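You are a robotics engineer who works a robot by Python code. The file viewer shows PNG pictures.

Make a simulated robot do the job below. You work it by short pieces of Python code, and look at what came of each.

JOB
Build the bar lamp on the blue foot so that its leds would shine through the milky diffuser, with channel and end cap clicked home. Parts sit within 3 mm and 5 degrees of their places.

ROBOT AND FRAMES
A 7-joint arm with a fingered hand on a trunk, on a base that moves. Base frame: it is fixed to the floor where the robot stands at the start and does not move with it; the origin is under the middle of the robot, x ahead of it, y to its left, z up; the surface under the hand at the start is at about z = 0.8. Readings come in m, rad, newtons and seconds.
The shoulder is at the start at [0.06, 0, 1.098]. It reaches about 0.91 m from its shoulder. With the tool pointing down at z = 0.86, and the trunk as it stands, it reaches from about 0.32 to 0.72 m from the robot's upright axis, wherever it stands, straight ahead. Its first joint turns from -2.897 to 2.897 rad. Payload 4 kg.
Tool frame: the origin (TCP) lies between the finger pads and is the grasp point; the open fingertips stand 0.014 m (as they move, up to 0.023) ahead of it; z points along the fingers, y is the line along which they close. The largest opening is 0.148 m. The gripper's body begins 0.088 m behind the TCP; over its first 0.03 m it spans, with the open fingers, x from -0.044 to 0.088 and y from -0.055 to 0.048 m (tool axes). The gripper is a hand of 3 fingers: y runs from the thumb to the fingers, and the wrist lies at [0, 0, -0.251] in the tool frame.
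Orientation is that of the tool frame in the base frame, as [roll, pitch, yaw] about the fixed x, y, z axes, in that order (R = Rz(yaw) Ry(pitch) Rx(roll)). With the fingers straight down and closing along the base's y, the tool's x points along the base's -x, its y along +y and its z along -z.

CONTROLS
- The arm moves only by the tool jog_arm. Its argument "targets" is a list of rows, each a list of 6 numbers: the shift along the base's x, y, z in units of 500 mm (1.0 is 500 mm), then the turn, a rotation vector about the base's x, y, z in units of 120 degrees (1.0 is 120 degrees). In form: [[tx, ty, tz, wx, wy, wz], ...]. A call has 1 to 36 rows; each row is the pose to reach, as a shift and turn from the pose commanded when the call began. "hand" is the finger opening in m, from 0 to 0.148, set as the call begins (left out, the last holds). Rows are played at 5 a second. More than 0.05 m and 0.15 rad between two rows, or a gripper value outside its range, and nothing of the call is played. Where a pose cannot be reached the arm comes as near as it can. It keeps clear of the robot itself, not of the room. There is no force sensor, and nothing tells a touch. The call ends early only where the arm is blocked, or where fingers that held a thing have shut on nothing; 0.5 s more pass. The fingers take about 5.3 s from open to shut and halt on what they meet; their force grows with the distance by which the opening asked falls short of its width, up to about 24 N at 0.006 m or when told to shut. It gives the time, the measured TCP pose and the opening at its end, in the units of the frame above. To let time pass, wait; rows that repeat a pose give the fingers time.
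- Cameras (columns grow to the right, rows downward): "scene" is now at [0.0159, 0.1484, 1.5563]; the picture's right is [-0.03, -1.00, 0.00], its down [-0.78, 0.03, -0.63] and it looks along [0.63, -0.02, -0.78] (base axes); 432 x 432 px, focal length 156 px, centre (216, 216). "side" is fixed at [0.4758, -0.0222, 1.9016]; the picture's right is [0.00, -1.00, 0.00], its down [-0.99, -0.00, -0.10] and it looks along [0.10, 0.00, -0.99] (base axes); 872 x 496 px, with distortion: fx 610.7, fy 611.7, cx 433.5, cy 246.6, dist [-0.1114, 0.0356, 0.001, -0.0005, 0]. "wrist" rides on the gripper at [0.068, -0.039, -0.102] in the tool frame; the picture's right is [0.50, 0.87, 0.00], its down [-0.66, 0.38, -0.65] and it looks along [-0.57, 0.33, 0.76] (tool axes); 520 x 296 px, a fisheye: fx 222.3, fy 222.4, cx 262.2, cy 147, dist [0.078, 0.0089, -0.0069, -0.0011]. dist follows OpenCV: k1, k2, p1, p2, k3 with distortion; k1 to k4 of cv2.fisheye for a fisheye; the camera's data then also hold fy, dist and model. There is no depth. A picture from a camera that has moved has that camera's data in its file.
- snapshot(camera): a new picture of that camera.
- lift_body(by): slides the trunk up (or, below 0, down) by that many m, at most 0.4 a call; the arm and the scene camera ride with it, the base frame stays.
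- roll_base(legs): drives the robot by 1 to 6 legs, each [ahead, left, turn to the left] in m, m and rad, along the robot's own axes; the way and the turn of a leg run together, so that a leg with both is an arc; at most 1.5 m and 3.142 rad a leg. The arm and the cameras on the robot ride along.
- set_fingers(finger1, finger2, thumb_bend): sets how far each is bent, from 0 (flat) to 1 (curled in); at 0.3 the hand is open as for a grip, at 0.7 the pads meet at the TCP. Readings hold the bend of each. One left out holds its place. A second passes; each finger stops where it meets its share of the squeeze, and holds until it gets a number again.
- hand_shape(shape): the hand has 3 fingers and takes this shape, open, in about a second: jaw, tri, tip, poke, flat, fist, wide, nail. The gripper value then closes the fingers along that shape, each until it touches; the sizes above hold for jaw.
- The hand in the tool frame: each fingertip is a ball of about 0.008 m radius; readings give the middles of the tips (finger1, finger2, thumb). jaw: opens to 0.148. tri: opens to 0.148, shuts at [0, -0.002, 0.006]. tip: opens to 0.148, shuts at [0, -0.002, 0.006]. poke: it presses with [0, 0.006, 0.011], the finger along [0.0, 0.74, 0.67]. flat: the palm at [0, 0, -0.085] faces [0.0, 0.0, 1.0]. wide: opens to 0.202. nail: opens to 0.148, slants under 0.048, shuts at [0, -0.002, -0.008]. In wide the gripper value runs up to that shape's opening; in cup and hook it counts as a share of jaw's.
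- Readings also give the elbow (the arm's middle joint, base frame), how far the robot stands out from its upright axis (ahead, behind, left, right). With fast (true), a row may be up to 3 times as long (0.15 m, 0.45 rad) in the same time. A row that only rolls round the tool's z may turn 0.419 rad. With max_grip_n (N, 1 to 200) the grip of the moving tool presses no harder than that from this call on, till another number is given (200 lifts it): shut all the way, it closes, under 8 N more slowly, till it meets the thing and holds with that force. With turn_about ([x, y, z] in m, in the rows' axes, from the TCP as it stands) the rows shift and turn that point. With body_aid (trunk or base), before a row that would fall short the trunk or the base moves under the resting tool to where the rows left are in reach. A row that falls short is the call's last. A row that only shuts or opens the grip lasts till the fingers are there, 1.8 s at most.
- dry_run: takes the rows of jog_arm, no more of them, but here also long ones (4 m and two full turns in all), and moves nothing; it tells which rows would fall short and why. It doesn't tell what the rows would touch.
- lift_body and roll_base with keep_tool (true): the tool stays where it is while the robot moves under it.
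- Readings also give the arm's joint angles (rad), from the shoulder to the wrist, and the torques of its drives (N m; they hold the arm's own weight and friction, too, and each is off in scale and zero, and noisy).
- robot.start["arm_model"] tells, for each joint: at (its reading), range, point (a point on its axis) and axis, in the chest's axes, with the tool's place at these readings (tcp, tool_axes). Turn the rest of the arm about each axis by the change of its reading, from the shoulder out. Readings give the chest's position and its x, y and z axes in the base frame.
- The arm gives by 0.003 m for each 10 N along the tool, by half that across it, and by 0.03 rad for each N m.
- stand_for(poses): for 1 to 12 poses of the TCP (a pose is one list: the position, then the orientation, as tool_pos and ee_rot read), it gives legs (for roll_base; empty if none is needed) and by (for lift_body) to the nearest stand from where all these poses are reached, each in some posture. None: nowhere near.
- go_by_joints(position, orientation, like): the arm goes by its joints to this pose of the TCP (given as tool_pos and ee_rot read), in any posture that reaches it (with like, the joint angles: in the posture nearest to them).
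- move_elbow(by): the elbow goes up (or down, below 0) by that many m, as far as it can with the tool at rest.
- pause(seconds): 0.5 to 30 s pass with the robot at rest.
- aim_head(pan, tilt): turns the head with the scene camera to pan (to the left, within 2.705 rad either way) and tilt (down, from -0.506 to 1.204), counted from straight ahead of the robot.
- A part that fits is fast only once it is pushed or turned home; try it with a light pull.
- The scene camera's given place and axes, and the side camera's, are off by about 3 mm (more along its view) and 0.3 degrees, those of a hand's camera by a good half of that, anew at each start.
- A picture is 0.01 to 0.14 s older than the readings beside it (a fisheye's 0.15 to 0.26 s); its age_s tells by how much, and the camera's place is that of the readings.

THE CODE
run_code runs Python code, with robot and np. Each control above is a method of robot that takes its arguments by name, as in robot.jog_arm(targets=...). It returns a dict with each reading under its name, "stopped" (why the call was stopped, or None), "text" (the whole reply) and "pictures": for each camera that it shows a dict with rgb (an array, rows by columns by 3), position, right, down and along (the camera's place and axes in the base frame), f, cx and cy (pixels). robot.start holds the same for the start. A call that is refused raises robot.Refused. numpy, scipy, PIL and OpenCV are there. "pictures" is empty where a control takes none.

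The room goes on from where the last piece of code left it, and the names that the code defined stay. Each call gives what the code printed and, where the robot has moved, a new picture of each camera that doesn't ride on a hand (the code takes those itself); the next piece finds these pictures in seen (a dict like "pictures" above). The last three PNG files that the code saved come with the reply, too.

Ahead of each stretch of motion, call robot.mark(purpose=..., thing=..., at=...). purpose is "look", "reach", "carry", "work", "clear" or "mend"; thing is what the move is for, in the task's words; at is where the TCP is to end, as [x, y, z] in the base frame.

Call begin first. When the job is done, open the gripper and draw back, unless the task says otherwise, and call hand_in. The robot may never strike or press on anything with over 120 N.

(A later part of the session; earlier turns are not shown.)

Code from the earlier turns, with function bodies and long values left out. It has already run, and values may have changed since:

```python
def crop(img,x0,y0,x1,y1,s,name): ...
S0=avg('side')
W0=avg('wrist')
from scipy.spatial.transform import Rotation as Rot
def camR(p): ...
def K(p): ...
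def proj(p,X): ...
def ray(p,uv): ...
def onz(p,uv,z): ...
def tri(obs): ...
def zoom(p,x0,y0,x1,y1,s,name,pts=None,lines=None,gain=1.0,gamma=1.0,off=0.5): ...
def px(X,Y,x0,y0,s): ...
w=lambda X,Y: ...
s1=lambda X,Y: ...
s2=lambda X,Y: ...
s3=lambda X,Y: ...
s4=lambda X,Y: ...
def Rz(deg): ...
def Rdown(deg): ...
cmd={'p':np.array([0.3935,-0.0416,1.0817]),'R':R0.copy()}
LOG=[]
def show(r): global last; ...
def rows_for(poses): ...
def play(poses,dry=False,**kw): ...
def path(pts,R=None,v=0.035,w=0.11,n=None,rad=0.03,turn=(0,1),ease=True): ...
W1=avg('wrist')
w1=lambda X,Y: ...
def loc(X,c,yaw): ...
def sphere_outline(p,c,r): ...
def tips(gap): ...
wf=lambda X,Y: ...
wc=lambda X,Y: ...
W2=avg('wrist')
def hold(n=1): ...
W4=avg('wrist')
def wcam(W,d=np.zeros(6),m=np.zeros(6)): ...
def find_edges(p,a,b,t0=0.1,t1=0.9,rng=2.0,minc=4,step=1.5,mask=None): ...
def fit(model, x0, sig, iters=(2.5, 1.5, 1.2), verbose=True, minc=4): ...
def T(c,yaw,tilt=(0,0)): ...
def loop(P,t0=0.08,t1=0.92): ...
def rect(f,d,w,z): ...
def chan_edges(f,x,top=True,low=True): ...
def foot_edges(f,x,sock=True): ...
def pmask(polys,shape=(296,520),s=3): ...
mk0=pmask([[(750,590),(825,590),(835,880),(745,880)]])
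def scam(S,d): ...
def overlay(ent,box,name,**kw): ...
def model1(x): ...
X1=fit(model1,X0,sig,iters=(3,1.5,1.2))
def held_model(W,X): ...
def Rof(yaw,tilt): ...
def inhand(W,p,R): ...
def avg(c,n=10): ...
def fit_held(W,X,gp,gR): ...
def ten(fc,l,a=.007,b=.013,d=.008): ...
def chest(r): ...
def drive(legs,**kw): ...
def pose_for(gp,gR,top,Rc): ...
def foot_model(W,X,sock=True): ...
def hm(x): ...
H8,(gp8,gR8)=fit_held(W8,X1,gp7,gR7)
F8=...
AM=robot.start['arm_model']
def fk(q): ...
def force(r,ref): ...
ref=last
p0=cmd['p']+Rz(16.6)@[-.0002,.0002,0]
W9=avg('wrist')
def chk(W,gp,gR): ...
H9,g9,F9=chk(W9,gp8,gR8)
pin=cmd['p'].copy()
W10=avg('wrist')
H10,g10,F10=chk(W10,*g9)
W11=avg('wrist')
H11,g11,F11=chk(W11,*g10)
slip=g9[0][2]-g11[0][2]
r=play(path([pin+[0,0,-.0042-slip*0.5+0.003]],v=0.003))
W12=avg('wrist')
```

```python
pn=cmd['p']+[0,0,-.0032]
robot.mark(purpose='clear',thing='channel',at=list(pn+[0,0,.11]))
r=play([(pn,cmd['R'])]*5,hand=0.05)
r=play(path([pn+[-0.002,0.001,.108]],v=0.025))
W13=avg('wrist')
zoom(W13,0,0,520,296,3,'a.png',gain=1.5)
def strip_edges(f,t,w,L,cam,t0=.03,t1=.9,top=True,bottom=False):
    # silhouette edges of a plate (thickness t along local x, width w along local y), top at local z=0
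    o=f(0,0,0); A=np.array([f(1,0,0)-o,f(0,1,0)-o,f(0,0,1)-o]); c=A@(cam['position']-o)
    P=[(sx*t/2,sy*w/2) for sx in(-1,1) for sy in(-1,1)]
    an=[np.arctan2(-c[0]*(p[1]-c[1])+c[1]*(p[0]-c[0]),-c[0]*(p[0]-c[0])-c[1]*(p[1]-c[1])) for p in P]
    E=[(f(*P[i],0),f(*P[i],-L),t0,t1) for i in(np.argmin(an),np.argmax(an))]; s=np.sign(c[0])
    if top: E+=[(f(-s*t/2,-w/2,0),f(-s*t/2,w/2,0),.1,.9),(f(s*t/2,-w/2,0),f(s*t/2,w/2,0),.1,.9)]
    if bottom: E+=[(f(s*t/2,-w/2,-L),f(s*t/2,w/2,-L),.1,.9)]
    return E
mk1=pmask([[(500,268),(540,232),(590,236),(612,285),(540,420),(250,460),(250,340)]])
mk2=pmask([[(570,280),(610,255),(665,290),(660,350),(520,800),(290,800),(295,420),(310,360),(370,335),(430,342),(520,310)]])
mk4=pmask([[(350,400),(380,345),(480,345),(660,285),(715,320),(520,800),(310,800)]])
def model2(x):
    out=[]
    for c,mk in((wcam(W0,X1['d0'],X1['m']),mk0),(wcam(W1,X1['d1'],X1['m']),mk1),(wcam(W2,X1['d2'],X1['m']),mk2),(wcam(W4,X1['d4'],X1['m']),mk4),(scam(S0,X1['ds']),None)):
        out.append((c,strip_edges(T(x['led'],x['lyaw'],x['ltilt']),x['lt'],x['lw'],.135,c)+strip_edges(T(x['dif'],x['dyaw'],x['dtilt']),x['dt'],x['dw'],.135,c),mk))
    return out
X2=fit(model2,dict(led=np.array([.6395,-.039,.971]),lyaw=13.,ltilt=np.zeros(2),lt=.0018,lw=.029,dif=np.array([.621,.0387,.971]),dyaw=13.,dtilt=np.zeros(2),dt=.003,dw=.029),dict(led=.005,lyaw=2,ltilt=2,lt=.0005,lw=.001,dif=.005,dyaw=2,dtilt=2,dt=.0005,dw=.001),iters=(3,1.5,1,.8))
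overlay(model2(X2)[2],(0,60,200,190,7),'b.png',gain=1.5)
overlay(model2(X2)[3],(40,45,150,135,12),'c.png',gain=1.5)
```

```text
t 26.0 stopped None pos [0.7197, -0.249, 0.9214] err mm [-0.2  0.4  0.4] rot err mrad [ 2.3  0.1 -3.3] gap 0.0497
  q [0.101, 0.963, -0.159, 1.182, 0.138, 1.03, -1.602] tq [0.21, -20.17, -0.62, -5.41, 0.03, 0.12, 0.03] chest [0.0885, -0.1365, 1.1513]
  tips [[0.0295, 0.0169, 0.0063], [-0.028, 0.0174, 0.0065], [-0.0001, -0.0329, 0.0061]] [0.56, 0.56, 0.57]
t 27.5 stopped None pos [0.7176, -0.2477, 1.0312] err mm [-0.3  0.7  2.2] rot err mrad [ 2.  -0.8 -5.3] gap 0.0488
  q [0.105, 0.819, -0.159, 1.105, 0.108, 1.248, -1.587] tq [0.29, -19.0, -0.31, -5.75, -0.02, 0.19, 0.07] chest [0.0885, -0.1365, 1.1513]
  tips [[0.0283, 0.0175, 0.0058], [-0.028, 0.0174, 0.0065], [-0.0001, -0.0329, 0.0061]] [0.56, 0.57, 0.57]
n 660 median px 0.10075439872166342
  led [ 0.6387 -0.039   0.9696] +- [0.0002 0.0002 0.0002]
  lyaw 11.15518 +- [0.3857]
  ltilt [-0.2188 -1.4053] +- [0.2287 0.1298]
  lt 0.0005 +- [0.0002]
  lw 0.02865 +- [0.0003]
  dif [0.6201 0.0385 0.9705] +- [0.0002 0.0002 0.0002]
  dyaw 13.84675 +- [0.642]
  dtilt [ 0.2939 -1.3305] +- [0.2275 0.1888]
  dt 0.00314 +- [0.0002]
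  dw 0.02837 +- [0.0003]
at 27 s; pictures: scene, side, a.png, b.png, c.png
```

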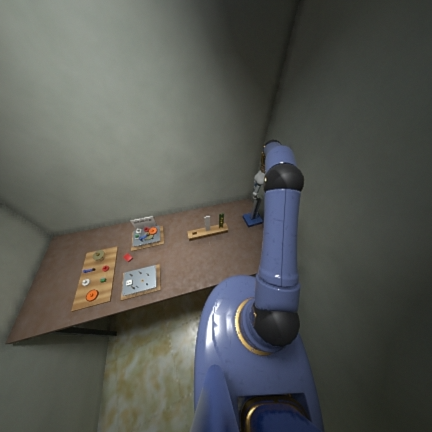

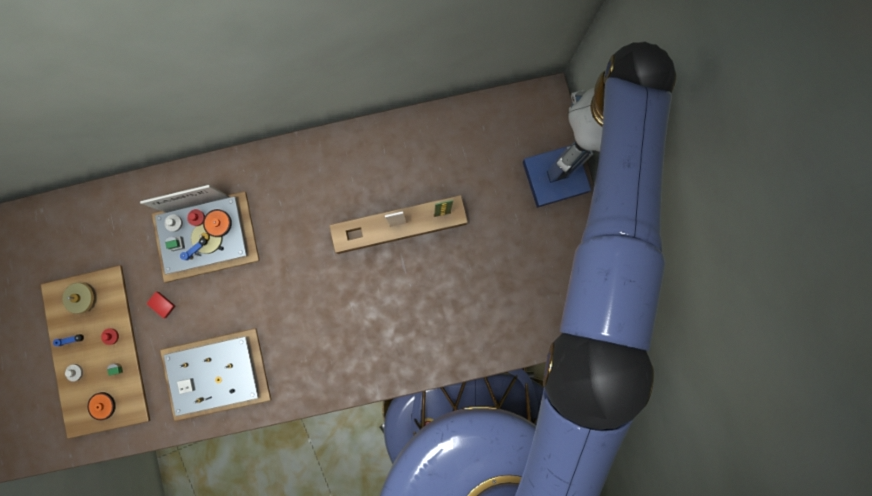

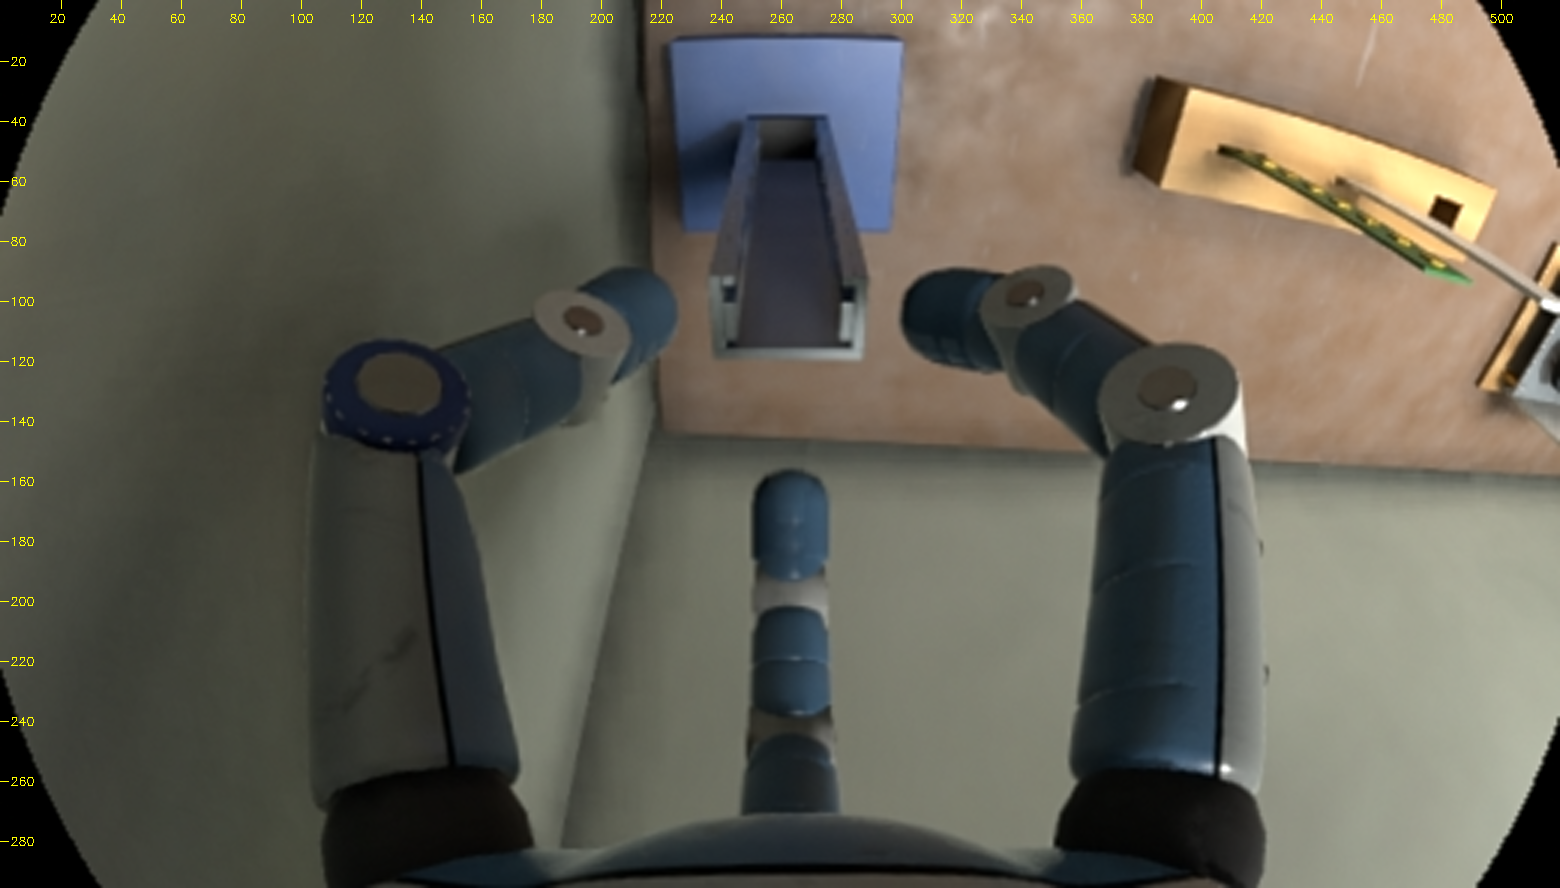

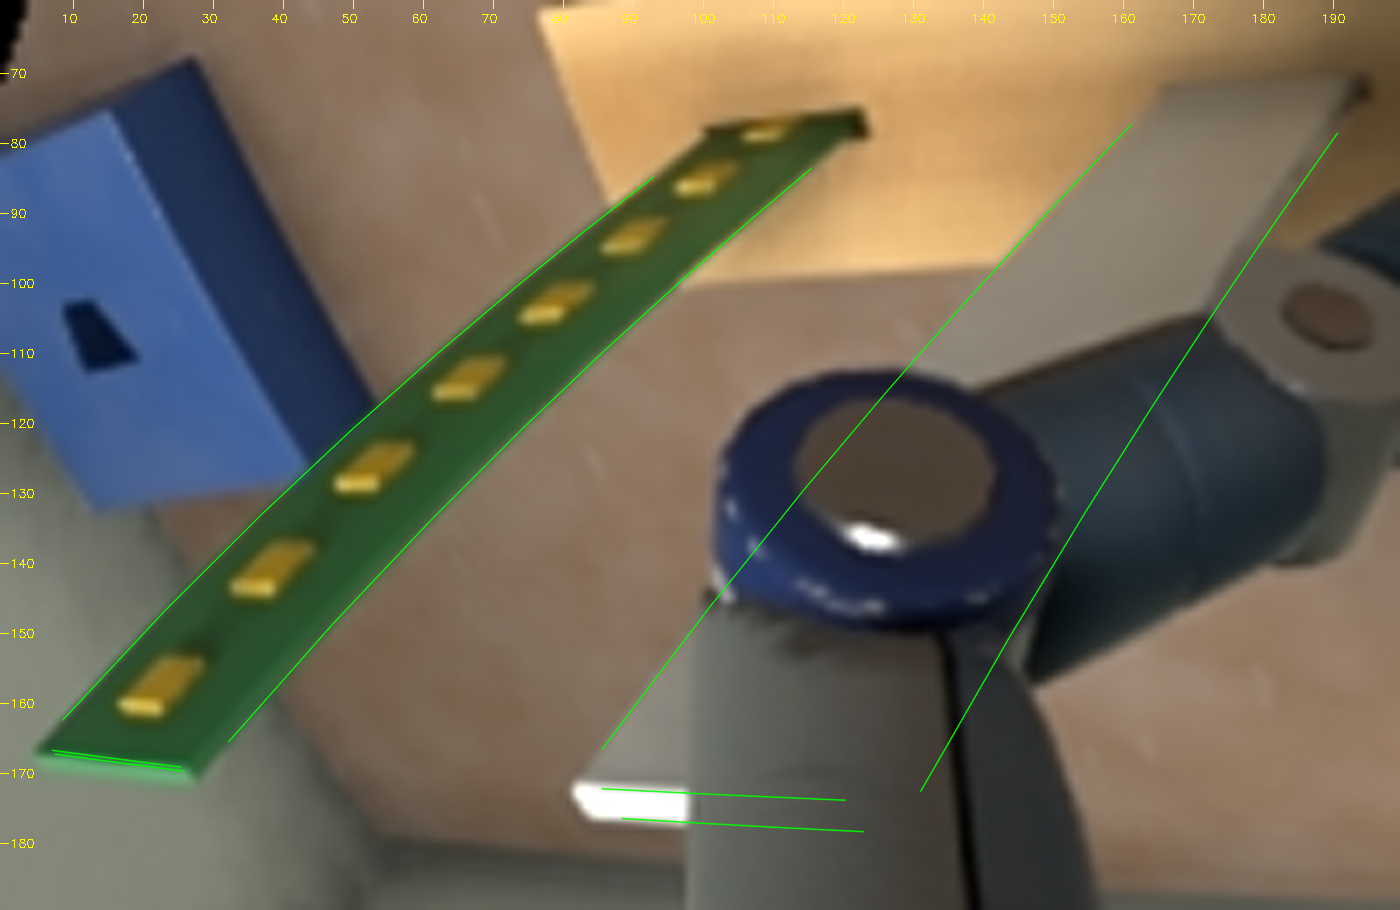

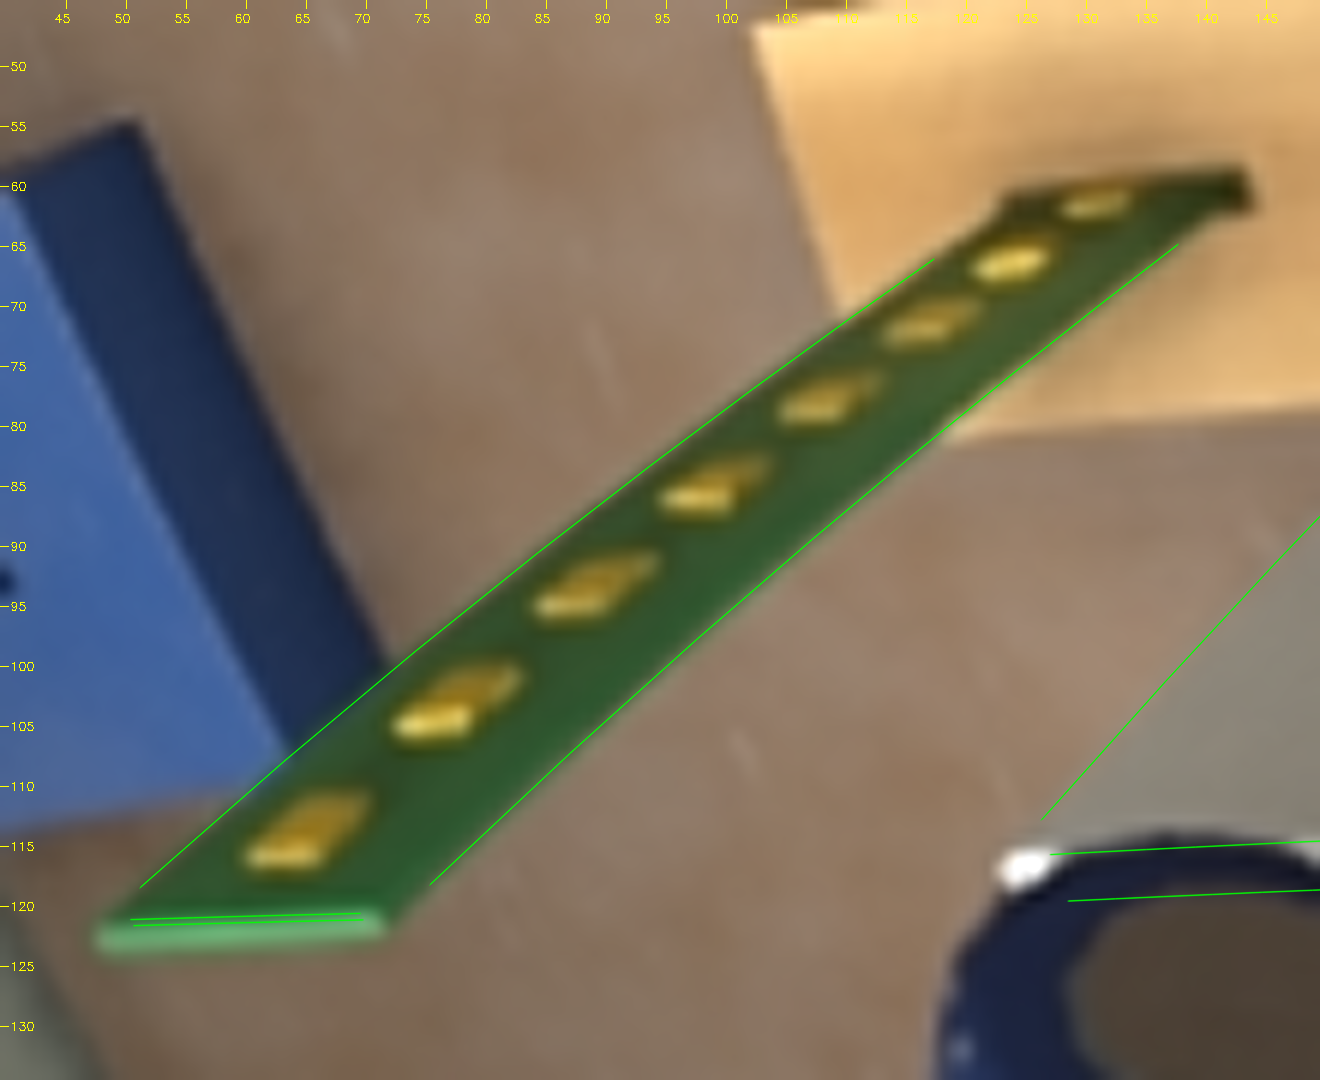

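```python
H13=fit(held_model(W13,X1),dict(top=np.array([.7165,-.2487,.9945]),yaw=16.6,tilt=np.zeros(2)),dict(top=.005,yaw=2,tilt=1),iters=(2,1.2,1))
def model2(x):
    out=[]
    for c,mk in((wcam(W0,X1['d0'],X1['m']),mk0),(wcam(W1,X1['d1'],X1['m']),mk1),(wcam(W2,X1['d2'],X1['m']),mk2),(wcam(W4,X1['d4'],X1['m']),mk4),(scam(S0,X1['ds']),None)):
        E=strip_edges(T(x['led'],x['lyaw'],x['ltilt']),x['lt'],x['lw'],.135,c)
        out.append((c,E[:2]+E[3:]+strip_edges(T(x['dif'],x['dyaw'],x['dtilt']),x['dt'],x['dw'],.135,c),mk))
    return out
X2=fit(model2,dict(led=np.array([.6395,-.039,.970]),lyaw=13.,ltilt=np.zeros(2),lt=.0018,lw=.029,dif=np.array([.620,.0387,.9705]),dyaw=13.,dtilt=np.zeros(2),dt=.003,dw=.029),dict(led=.005,lyaw=2,ltilt=2,lt=.0002,lw=.001,dif=.005,dyaw=2,dtilt=2,dt=.0005,dw=.001),iters=(3,1.5,1,.8))
def onplane(c,uv,o,R,xoff):
    d=ray(c,uv)@R; q=(c['position']-o)@R; return q+d*((xoff-q[0])/d[:,0])[:,None]
c2=wcam(W2,X1['d2'],X1['m']); Rl=Rof(X2['lyaw'],X2['ltilt']); g=lambda X,Y:px(X,Y,0,60,7)
print(onplane(c2,[g(122,714),g(162,717),g(233,596),g(273,597),g(338,493),g(376,493)],X2['led'],Rl,-.0009)*1e3)
print(onplane(c2,[g(117,698),g(158,701),g(163,656),g(203,657),g(229,581),g(274,541)],X2['led'],Rl,-.0025)*1e3)
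E=np.array([np.r_[np.array(r['tool_pos'])-p,Rot.from_matrix(Rot.from_euler('xyz',r['ee_rot']).as_matrix()@R.T).as_rotvec()] for p,R,r in LOG]);print(np.round(E*1e3,1))
zoom(W13,225,80,300,130,16,'a.png',gain=1.5)
```

```text
n 99 median px 0.08650328385907866
  top [ 0.7159 -0.249   0.9935] +- [0.0004 0.0002 0.0008]
  yaw 16.70288 +- [0.5702]
  tilt [ 0.0725 -0.4134] +- [0.1169 0.1409]
n 606 median px 0.099330192248567
  led [ 0.6391 -0.0394  0.9703] +- [0.0002 0.0002 0.0002]
  lyaw 13.28654 +- [0.4255]
  ltilt [ 0.0798 -1.1866] +- [0.2259 0.1228]
  lt 0.00171 +- [0.0002]
  lw 0.0284 +- [0.0003]
  dif [0.6201 0.0385 0.9705] +- [0.0002 0.0002 0.0002]
  dyaw 13.85684 +- [0.6431]
  dtilt [ 0.2935 -1.3252] +- [0.2265 0.1882]
  dt 0.00313 +- [0.0002]
  dw 0.02839 +- [0.0003]
[[ -0.9     -4.0632  -6.1351]
 [ -0.9      3.4162  -6.0679]
 [ -0.9     -3.8339 -23.9322]
 [ -0.9      3.5259 -23.7428]
 [ -0.9     -3.4378 -41.6526]
 [ -0.9      3.5919 -41.3   ]]
[[ -2.5     -3.9138  -6.6372]
 [ -2.5      3.8012  -6.5295]
 [ -2.5     -2.5714 -12.7684]
 [ -2.5      4.6498 -12.781 ]
 [ -2.5     -3.6185 -24.3686]
 [ -2.5     -2.6321 -30.985 ]]
[[-0.6  1.3 -0.6 -2.5  0.7  1.4]
 [ 0.6 -0.7  0.  -1.9  2.7  1.4]
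 [ 0.6 -0.6  0.  -1.9  2.7  1.4]
 [ 0.6 -0.1  0.6 -2.5  0.7  1.4]
 [ 0.3  1.   0.4 -4.5 -3.6 -4.5]
 [ 0.8 -0.5  1.5 -3.  -1.9 -3.6]
 [ 0.7  1.4  2.1  1.4 -0.8  0.4]
 [-0.7  0.8  1.3  3.2  0.6 -3.5]
 [ 0.9  1.1  2.3  1.3  0.4 -4.2]
 [-0.2  0.7 -0.9  1.3  0.4 -4.2]
 [ 0.3  0.7  8.1 -0.7  0.8 -5.2]
 [ 1.6  1.8 10.5 -1.9  0.1 -5.2]
 [ 0.2  0.1 -3.1  1.   3.5 -3.2]
 [-0.2  0.4  0.4  2.3  0.1 -3.3]
 [-0.3  0.7  2.2  2.  -0.8 -5.3]]
at 27 s; pictures: a.png
```

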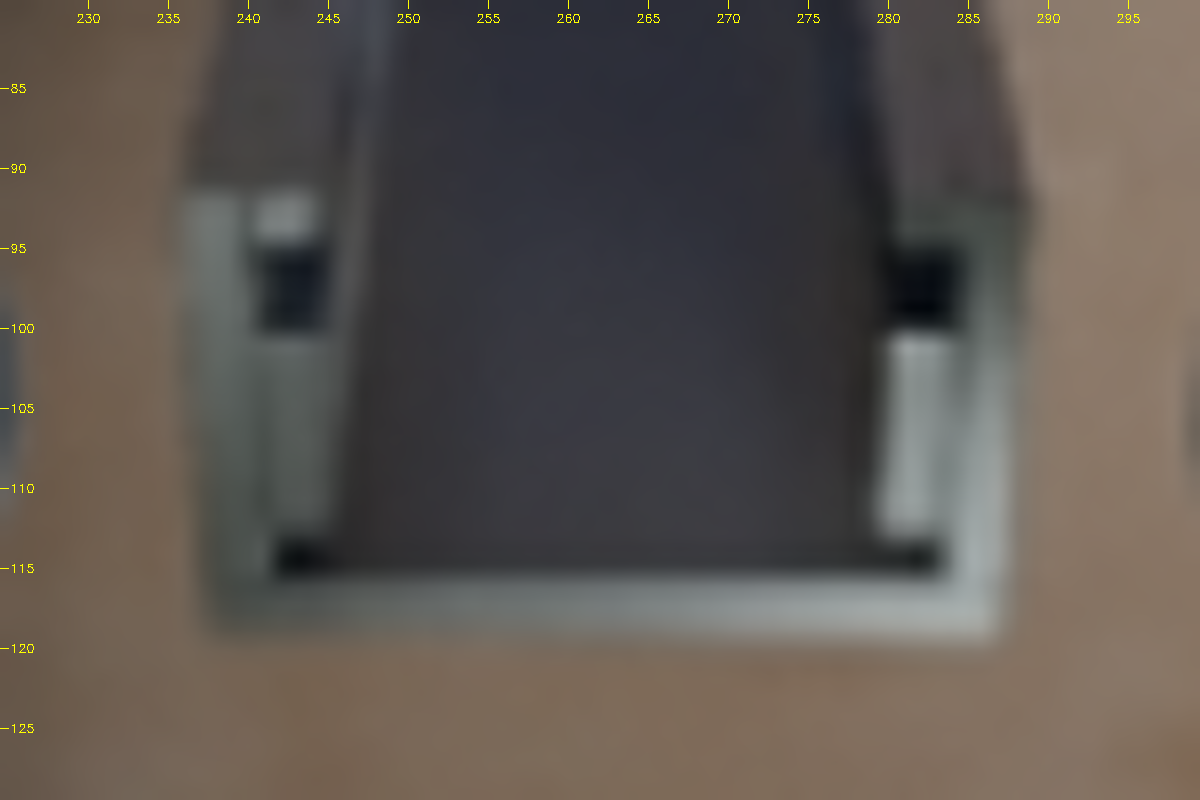

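```python
bias=np.array([0,.0007,.0009])
pg=X2['led']+Rz(13)@[.0027,0,-.0042]-bias
robot.mark(purpose='reach',thing='led strip',at=list(pg))
pp=path([[0.69,-0.17,1.04],pg+[0,0,.06],pg+[0,0,.028]],Rdown(13.2-90),turn=(0.1,0.95)); play(pp,dry=True)
r=play(pp,hand=0.03)
W14=avg('wrist')
def strip_model(W,t,w,L,mask=None,t0=.03,t1=.9,top=True,bottom=False):
    def mod(x):
        c=wcam(W,np.zeros(6),X1['m']); return [(c,strip_edges(T(x['top'],x['yaw'],x['tilt']),x.get('t',t),x.get('w',w),x.get('L',L),c,t0,t1,top,bottom),mask)]
    return mod
L0=dict(top=X2['led']-bias,yaw=13.3,tilt=X2['ltilt'])
zoom(W14,0,0,520,296,3,'a.png',gain=1.2)
overlay(strip_model(W14,.0016,.0286,.135)(L0)[0],(215,35,310,135,11),'b.png',gain=1.2)
```

```text
every row is in reach
fingertips at the last pose, as now bent (base frame): [[0.652, -0.008, 0.988], [0.665, -0.062, 0.988], [0.61, -0.046, 0.988]]
t 31.2 stopped None pos [0.6419, -0.039, 0.9933] err mm [0.2 0.5 0.1] rot err mrad [-5.2  0.4 -2.2] gap 0.0293
  q [-0.457, 0.634, -0.367, 1.602, 0.257, 0.955, -0.222] tq [0.39, -16.57, -1.32, -5.09, 0.06, 0.12, 0.0] chest [0.0885, -0.1364, 1.1508]
  tips [[0.0187, 0.0108, 0.0057], [-0.0201, 0.0116, 0.0065], [0.0003, -0.0226, 0.0061]] [0.62, 0.62, 0.62]
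at 31 s; pictures: scene, side, a.png, b.png
```

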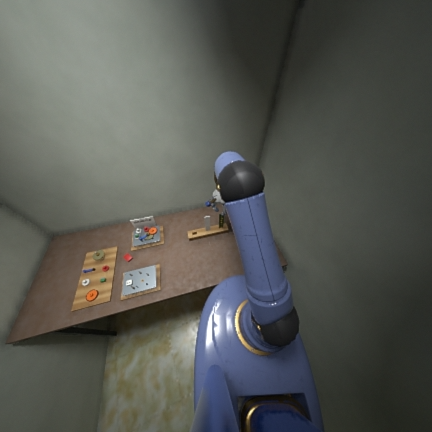

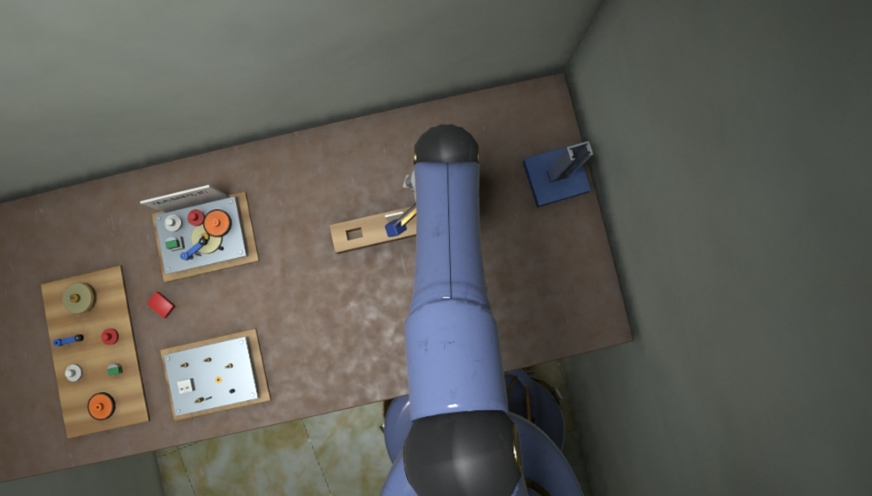

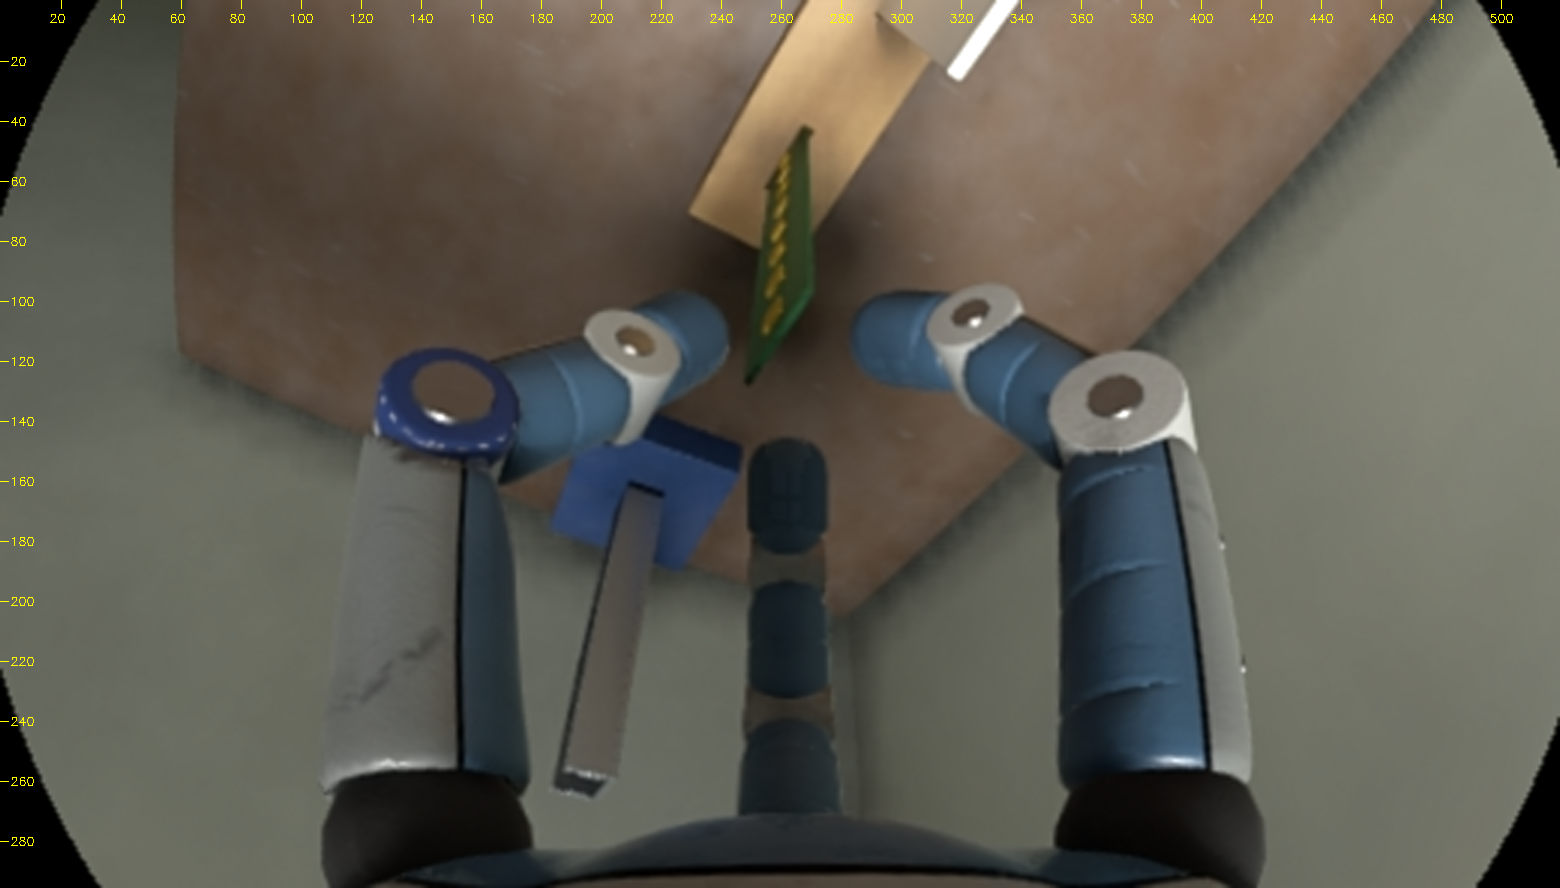

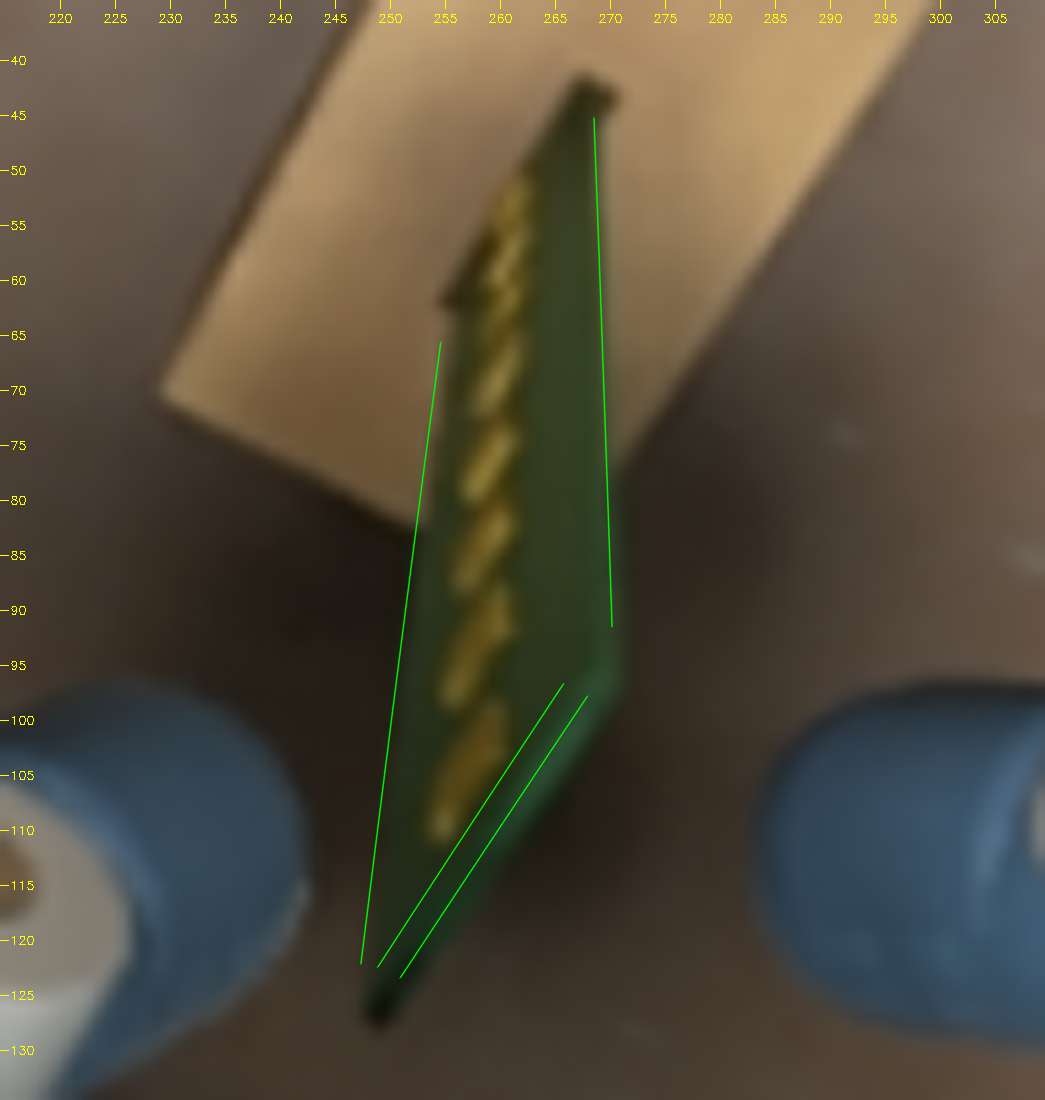

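```python
S14=avg('side')
def m14(x):
    c,E,m=strip_model(W14,.0016,.0286,.135)(x)[0]; return [(c,E[:3],m)]
L14=fit(m14,dict(L0,top=L0['top']+[.0008,-.0003,0]),dict(top=np.array([.003,.003,.0004]),yaw=.5,tilt=.3),iters=(1.5,1,.8),minc=2)
pg=L14['top']+Rz(13)@[.0027,0,-.0042]; print(pg-cmd['p'])
assert np.linalg.norm((pg-cmd['p'])[:2])<.003
r=play(path([pg+[0,0,.012],pg],v=0.008),hand=0.02)
W15=avg('wrist')
zoom(W15,205,45,320,175,9,'a.png',gain=1.5)
r=play(hold(1),hand=0.0,max_grip_n=10)
W16=avg('wrist')
zoom(W16,205,45,320,175,9,'b.png',gain=1.5)
```

```text
n 87 median px 0.11453232084607082
  top [ 0.6406 -0.0411  0.9694] +- [0.0002 0.0004 0.0004]
  yaw 13.00986 +- [0.3101]
  tilt [ 0.1173 -1.2193] +- [0.262  0.1695]
[ 0.0015 -0.001  -0.028 ]
t 32.6 stopped None pos [0.6432, -0.0392, 0.9647] err mm [ 0.   1.3 -0.5] rot err mrad [-5.  -0.6  1.8] gap 0.02
  q [-0.442, 0.682, -0.347, 1.616, 0.274, 0.894, -0.237] tq [-0.01, -17.08, -1.4, -4.58, 0.04, 0.03, 0.06] chest [0.0885, -0.1364, 1.1508]
  tips [[0.0164, 0.0082, 0.0059], [-0.0151, 0.0095, 0.0051], [0.0001, -0.0182, 0.0056]] [0.64, 0.65, 0.65]
t 34.2 stopped None pos [0.6432, -0.0391, 0.9649] err mm [ 0.   1.4 -0.3] rot err mrad [-5.  -0.6  1.8] gap 0.0004
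  q [-0.442, 0.682, -0.347, 1.616, 0.274, 0.894, -0.237] tq [0.23, -17.01, -1.4, -4.98, 0.06, 0.11, 0.04] chest [0.0885, -0.1364, 1.1508]
  tips [[0.0057, 0.0036, 0.0063], [-0.0056, 0.0057, 0.0058], [-0.0003, -0.0089, 0.0063]] [0.7, 0.7, 0.69]
at 34 s; pictures: scene, side, a.png, b.png
```

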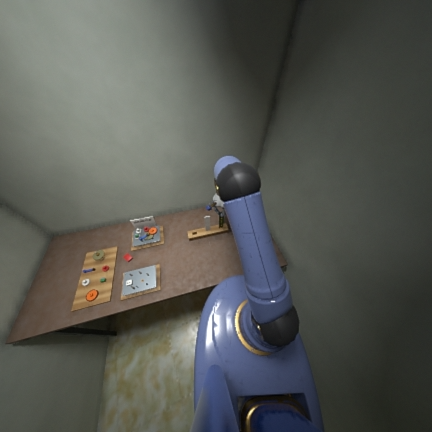

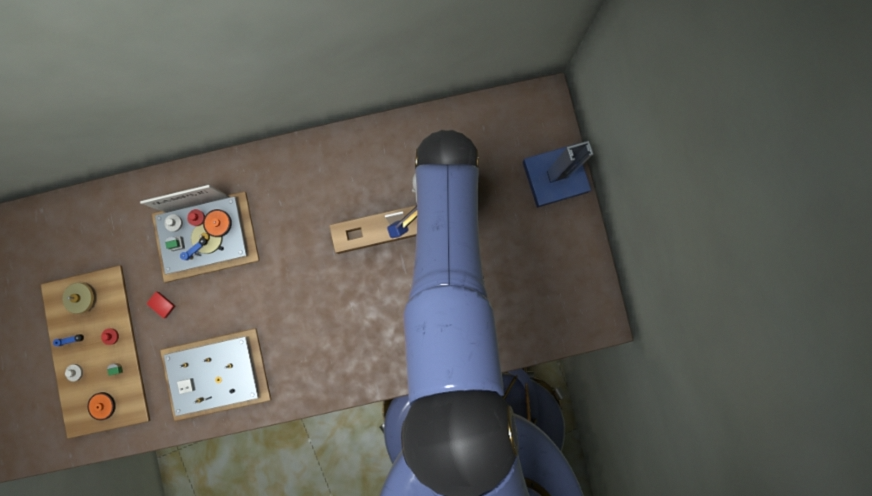

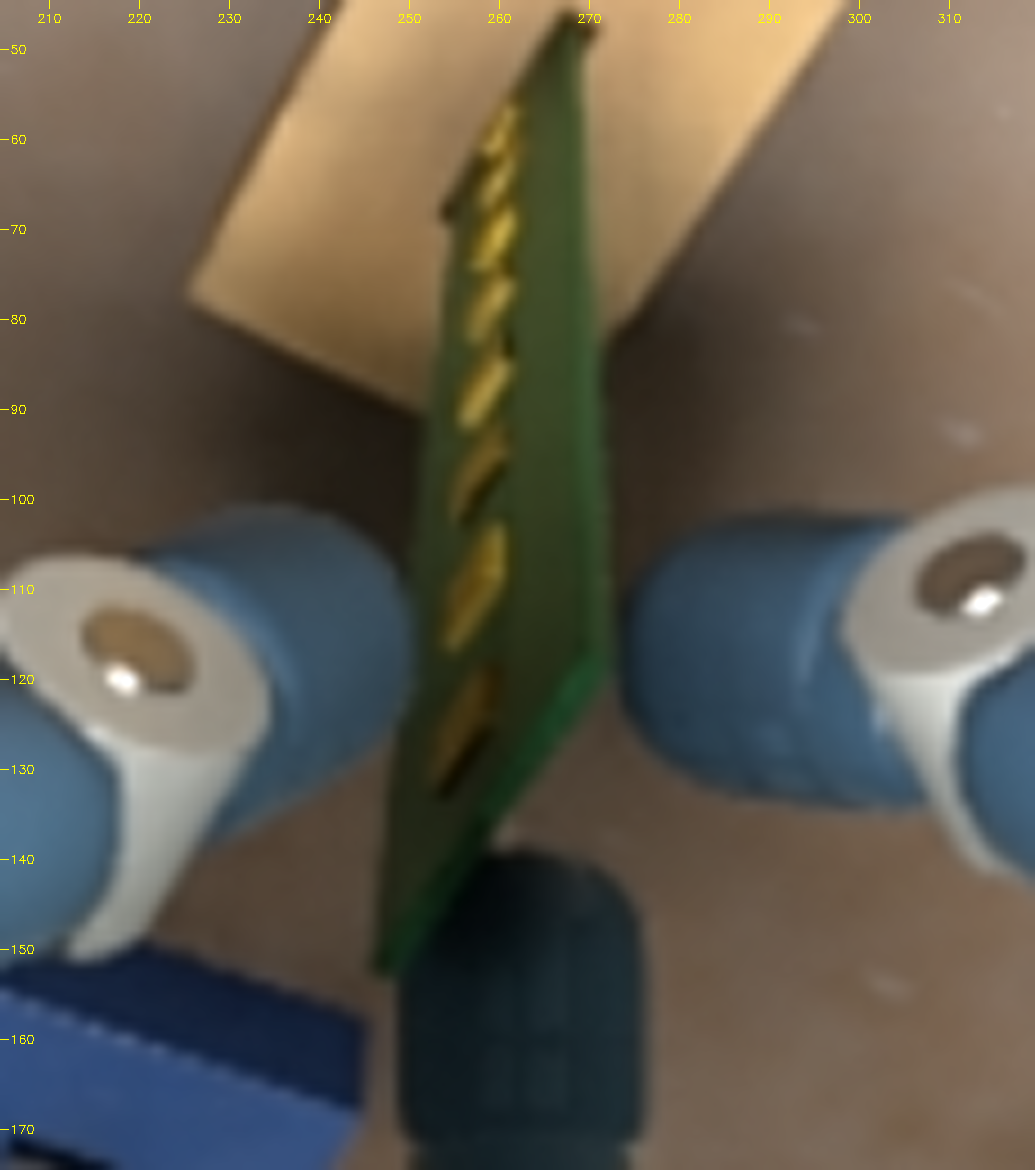

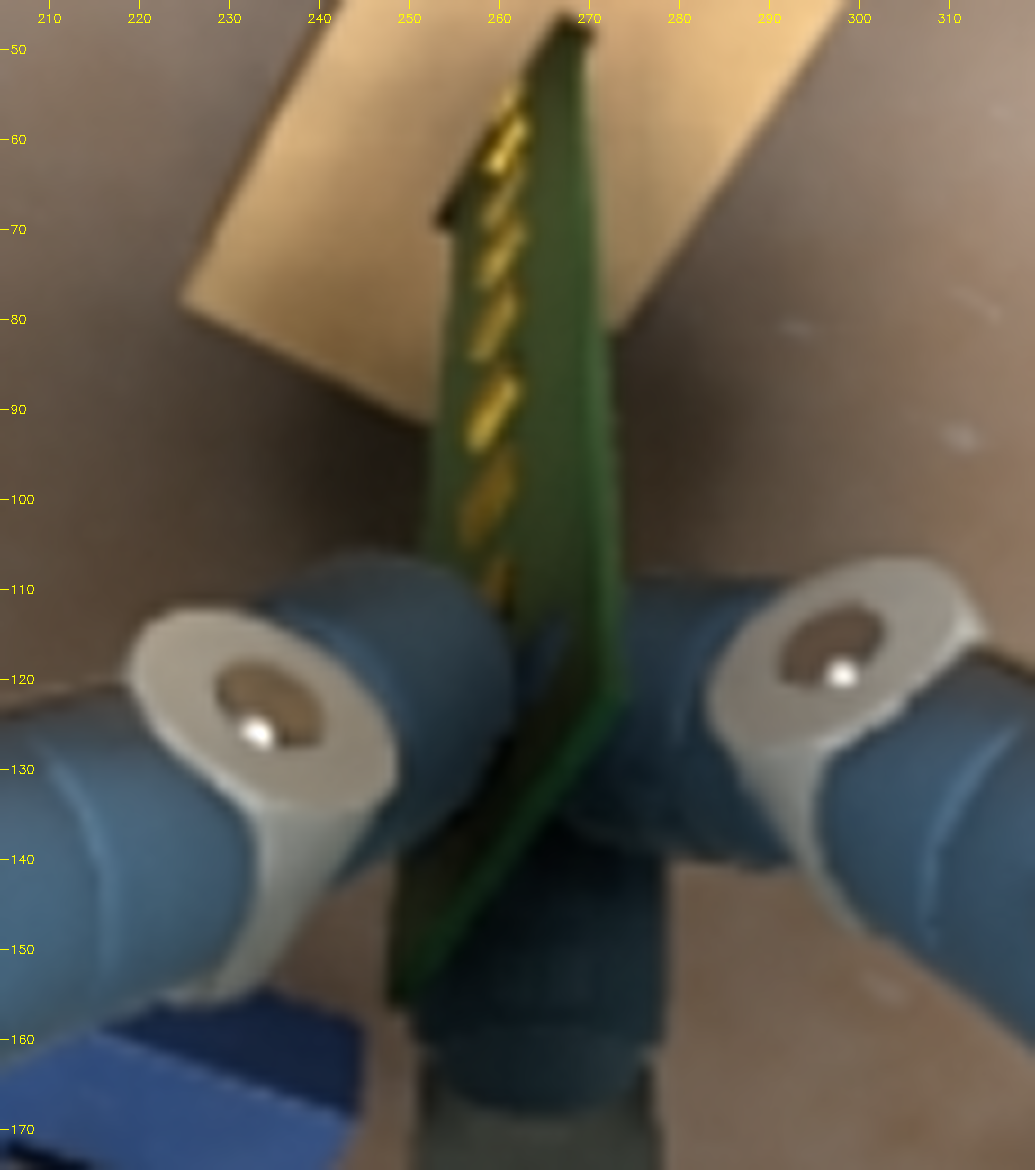

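```python
pgl=cmd['p'].copy()
robot.mark(purpose='carry',thing='led strip',at=[0.725,-0.246,1.012])
r=play(path([pgl+[0.0015,0.0003,.05]],v=0.009))
W17=avg('wrist');C17=avg('scene')
zoom(W17,205,20,320,175,7,'a.png',gain=1.5)
zoom(W17,240,25,290,85,18,'b.png',gain=1.3)
```

```text
t 36.1 stopped None pos [0.6462, -0.0405, 1.0157] err mm [ 1.5 -0.3  0.5] rot err mrad [-4.5 -2.7  1.8] gap 0.0005
  q [-0.471, 0.613, -0.394, 1.567, 0.258, 1.014, -0.225] tq [0.13, -16.2, -1.4, -5.4, 0.03, 0.18, 0.05] chest [0.0884, -0.1364, 1.1511]
  tips [[0.0057, 0.0036, 0.0063], [-0.0058, 0.004, 0.0043], [0.0001, -0.0098, 0.0058]] [0.7, 0.7, 0.7]
at 36 s; pictures: scene, side, a.png, b.png
```

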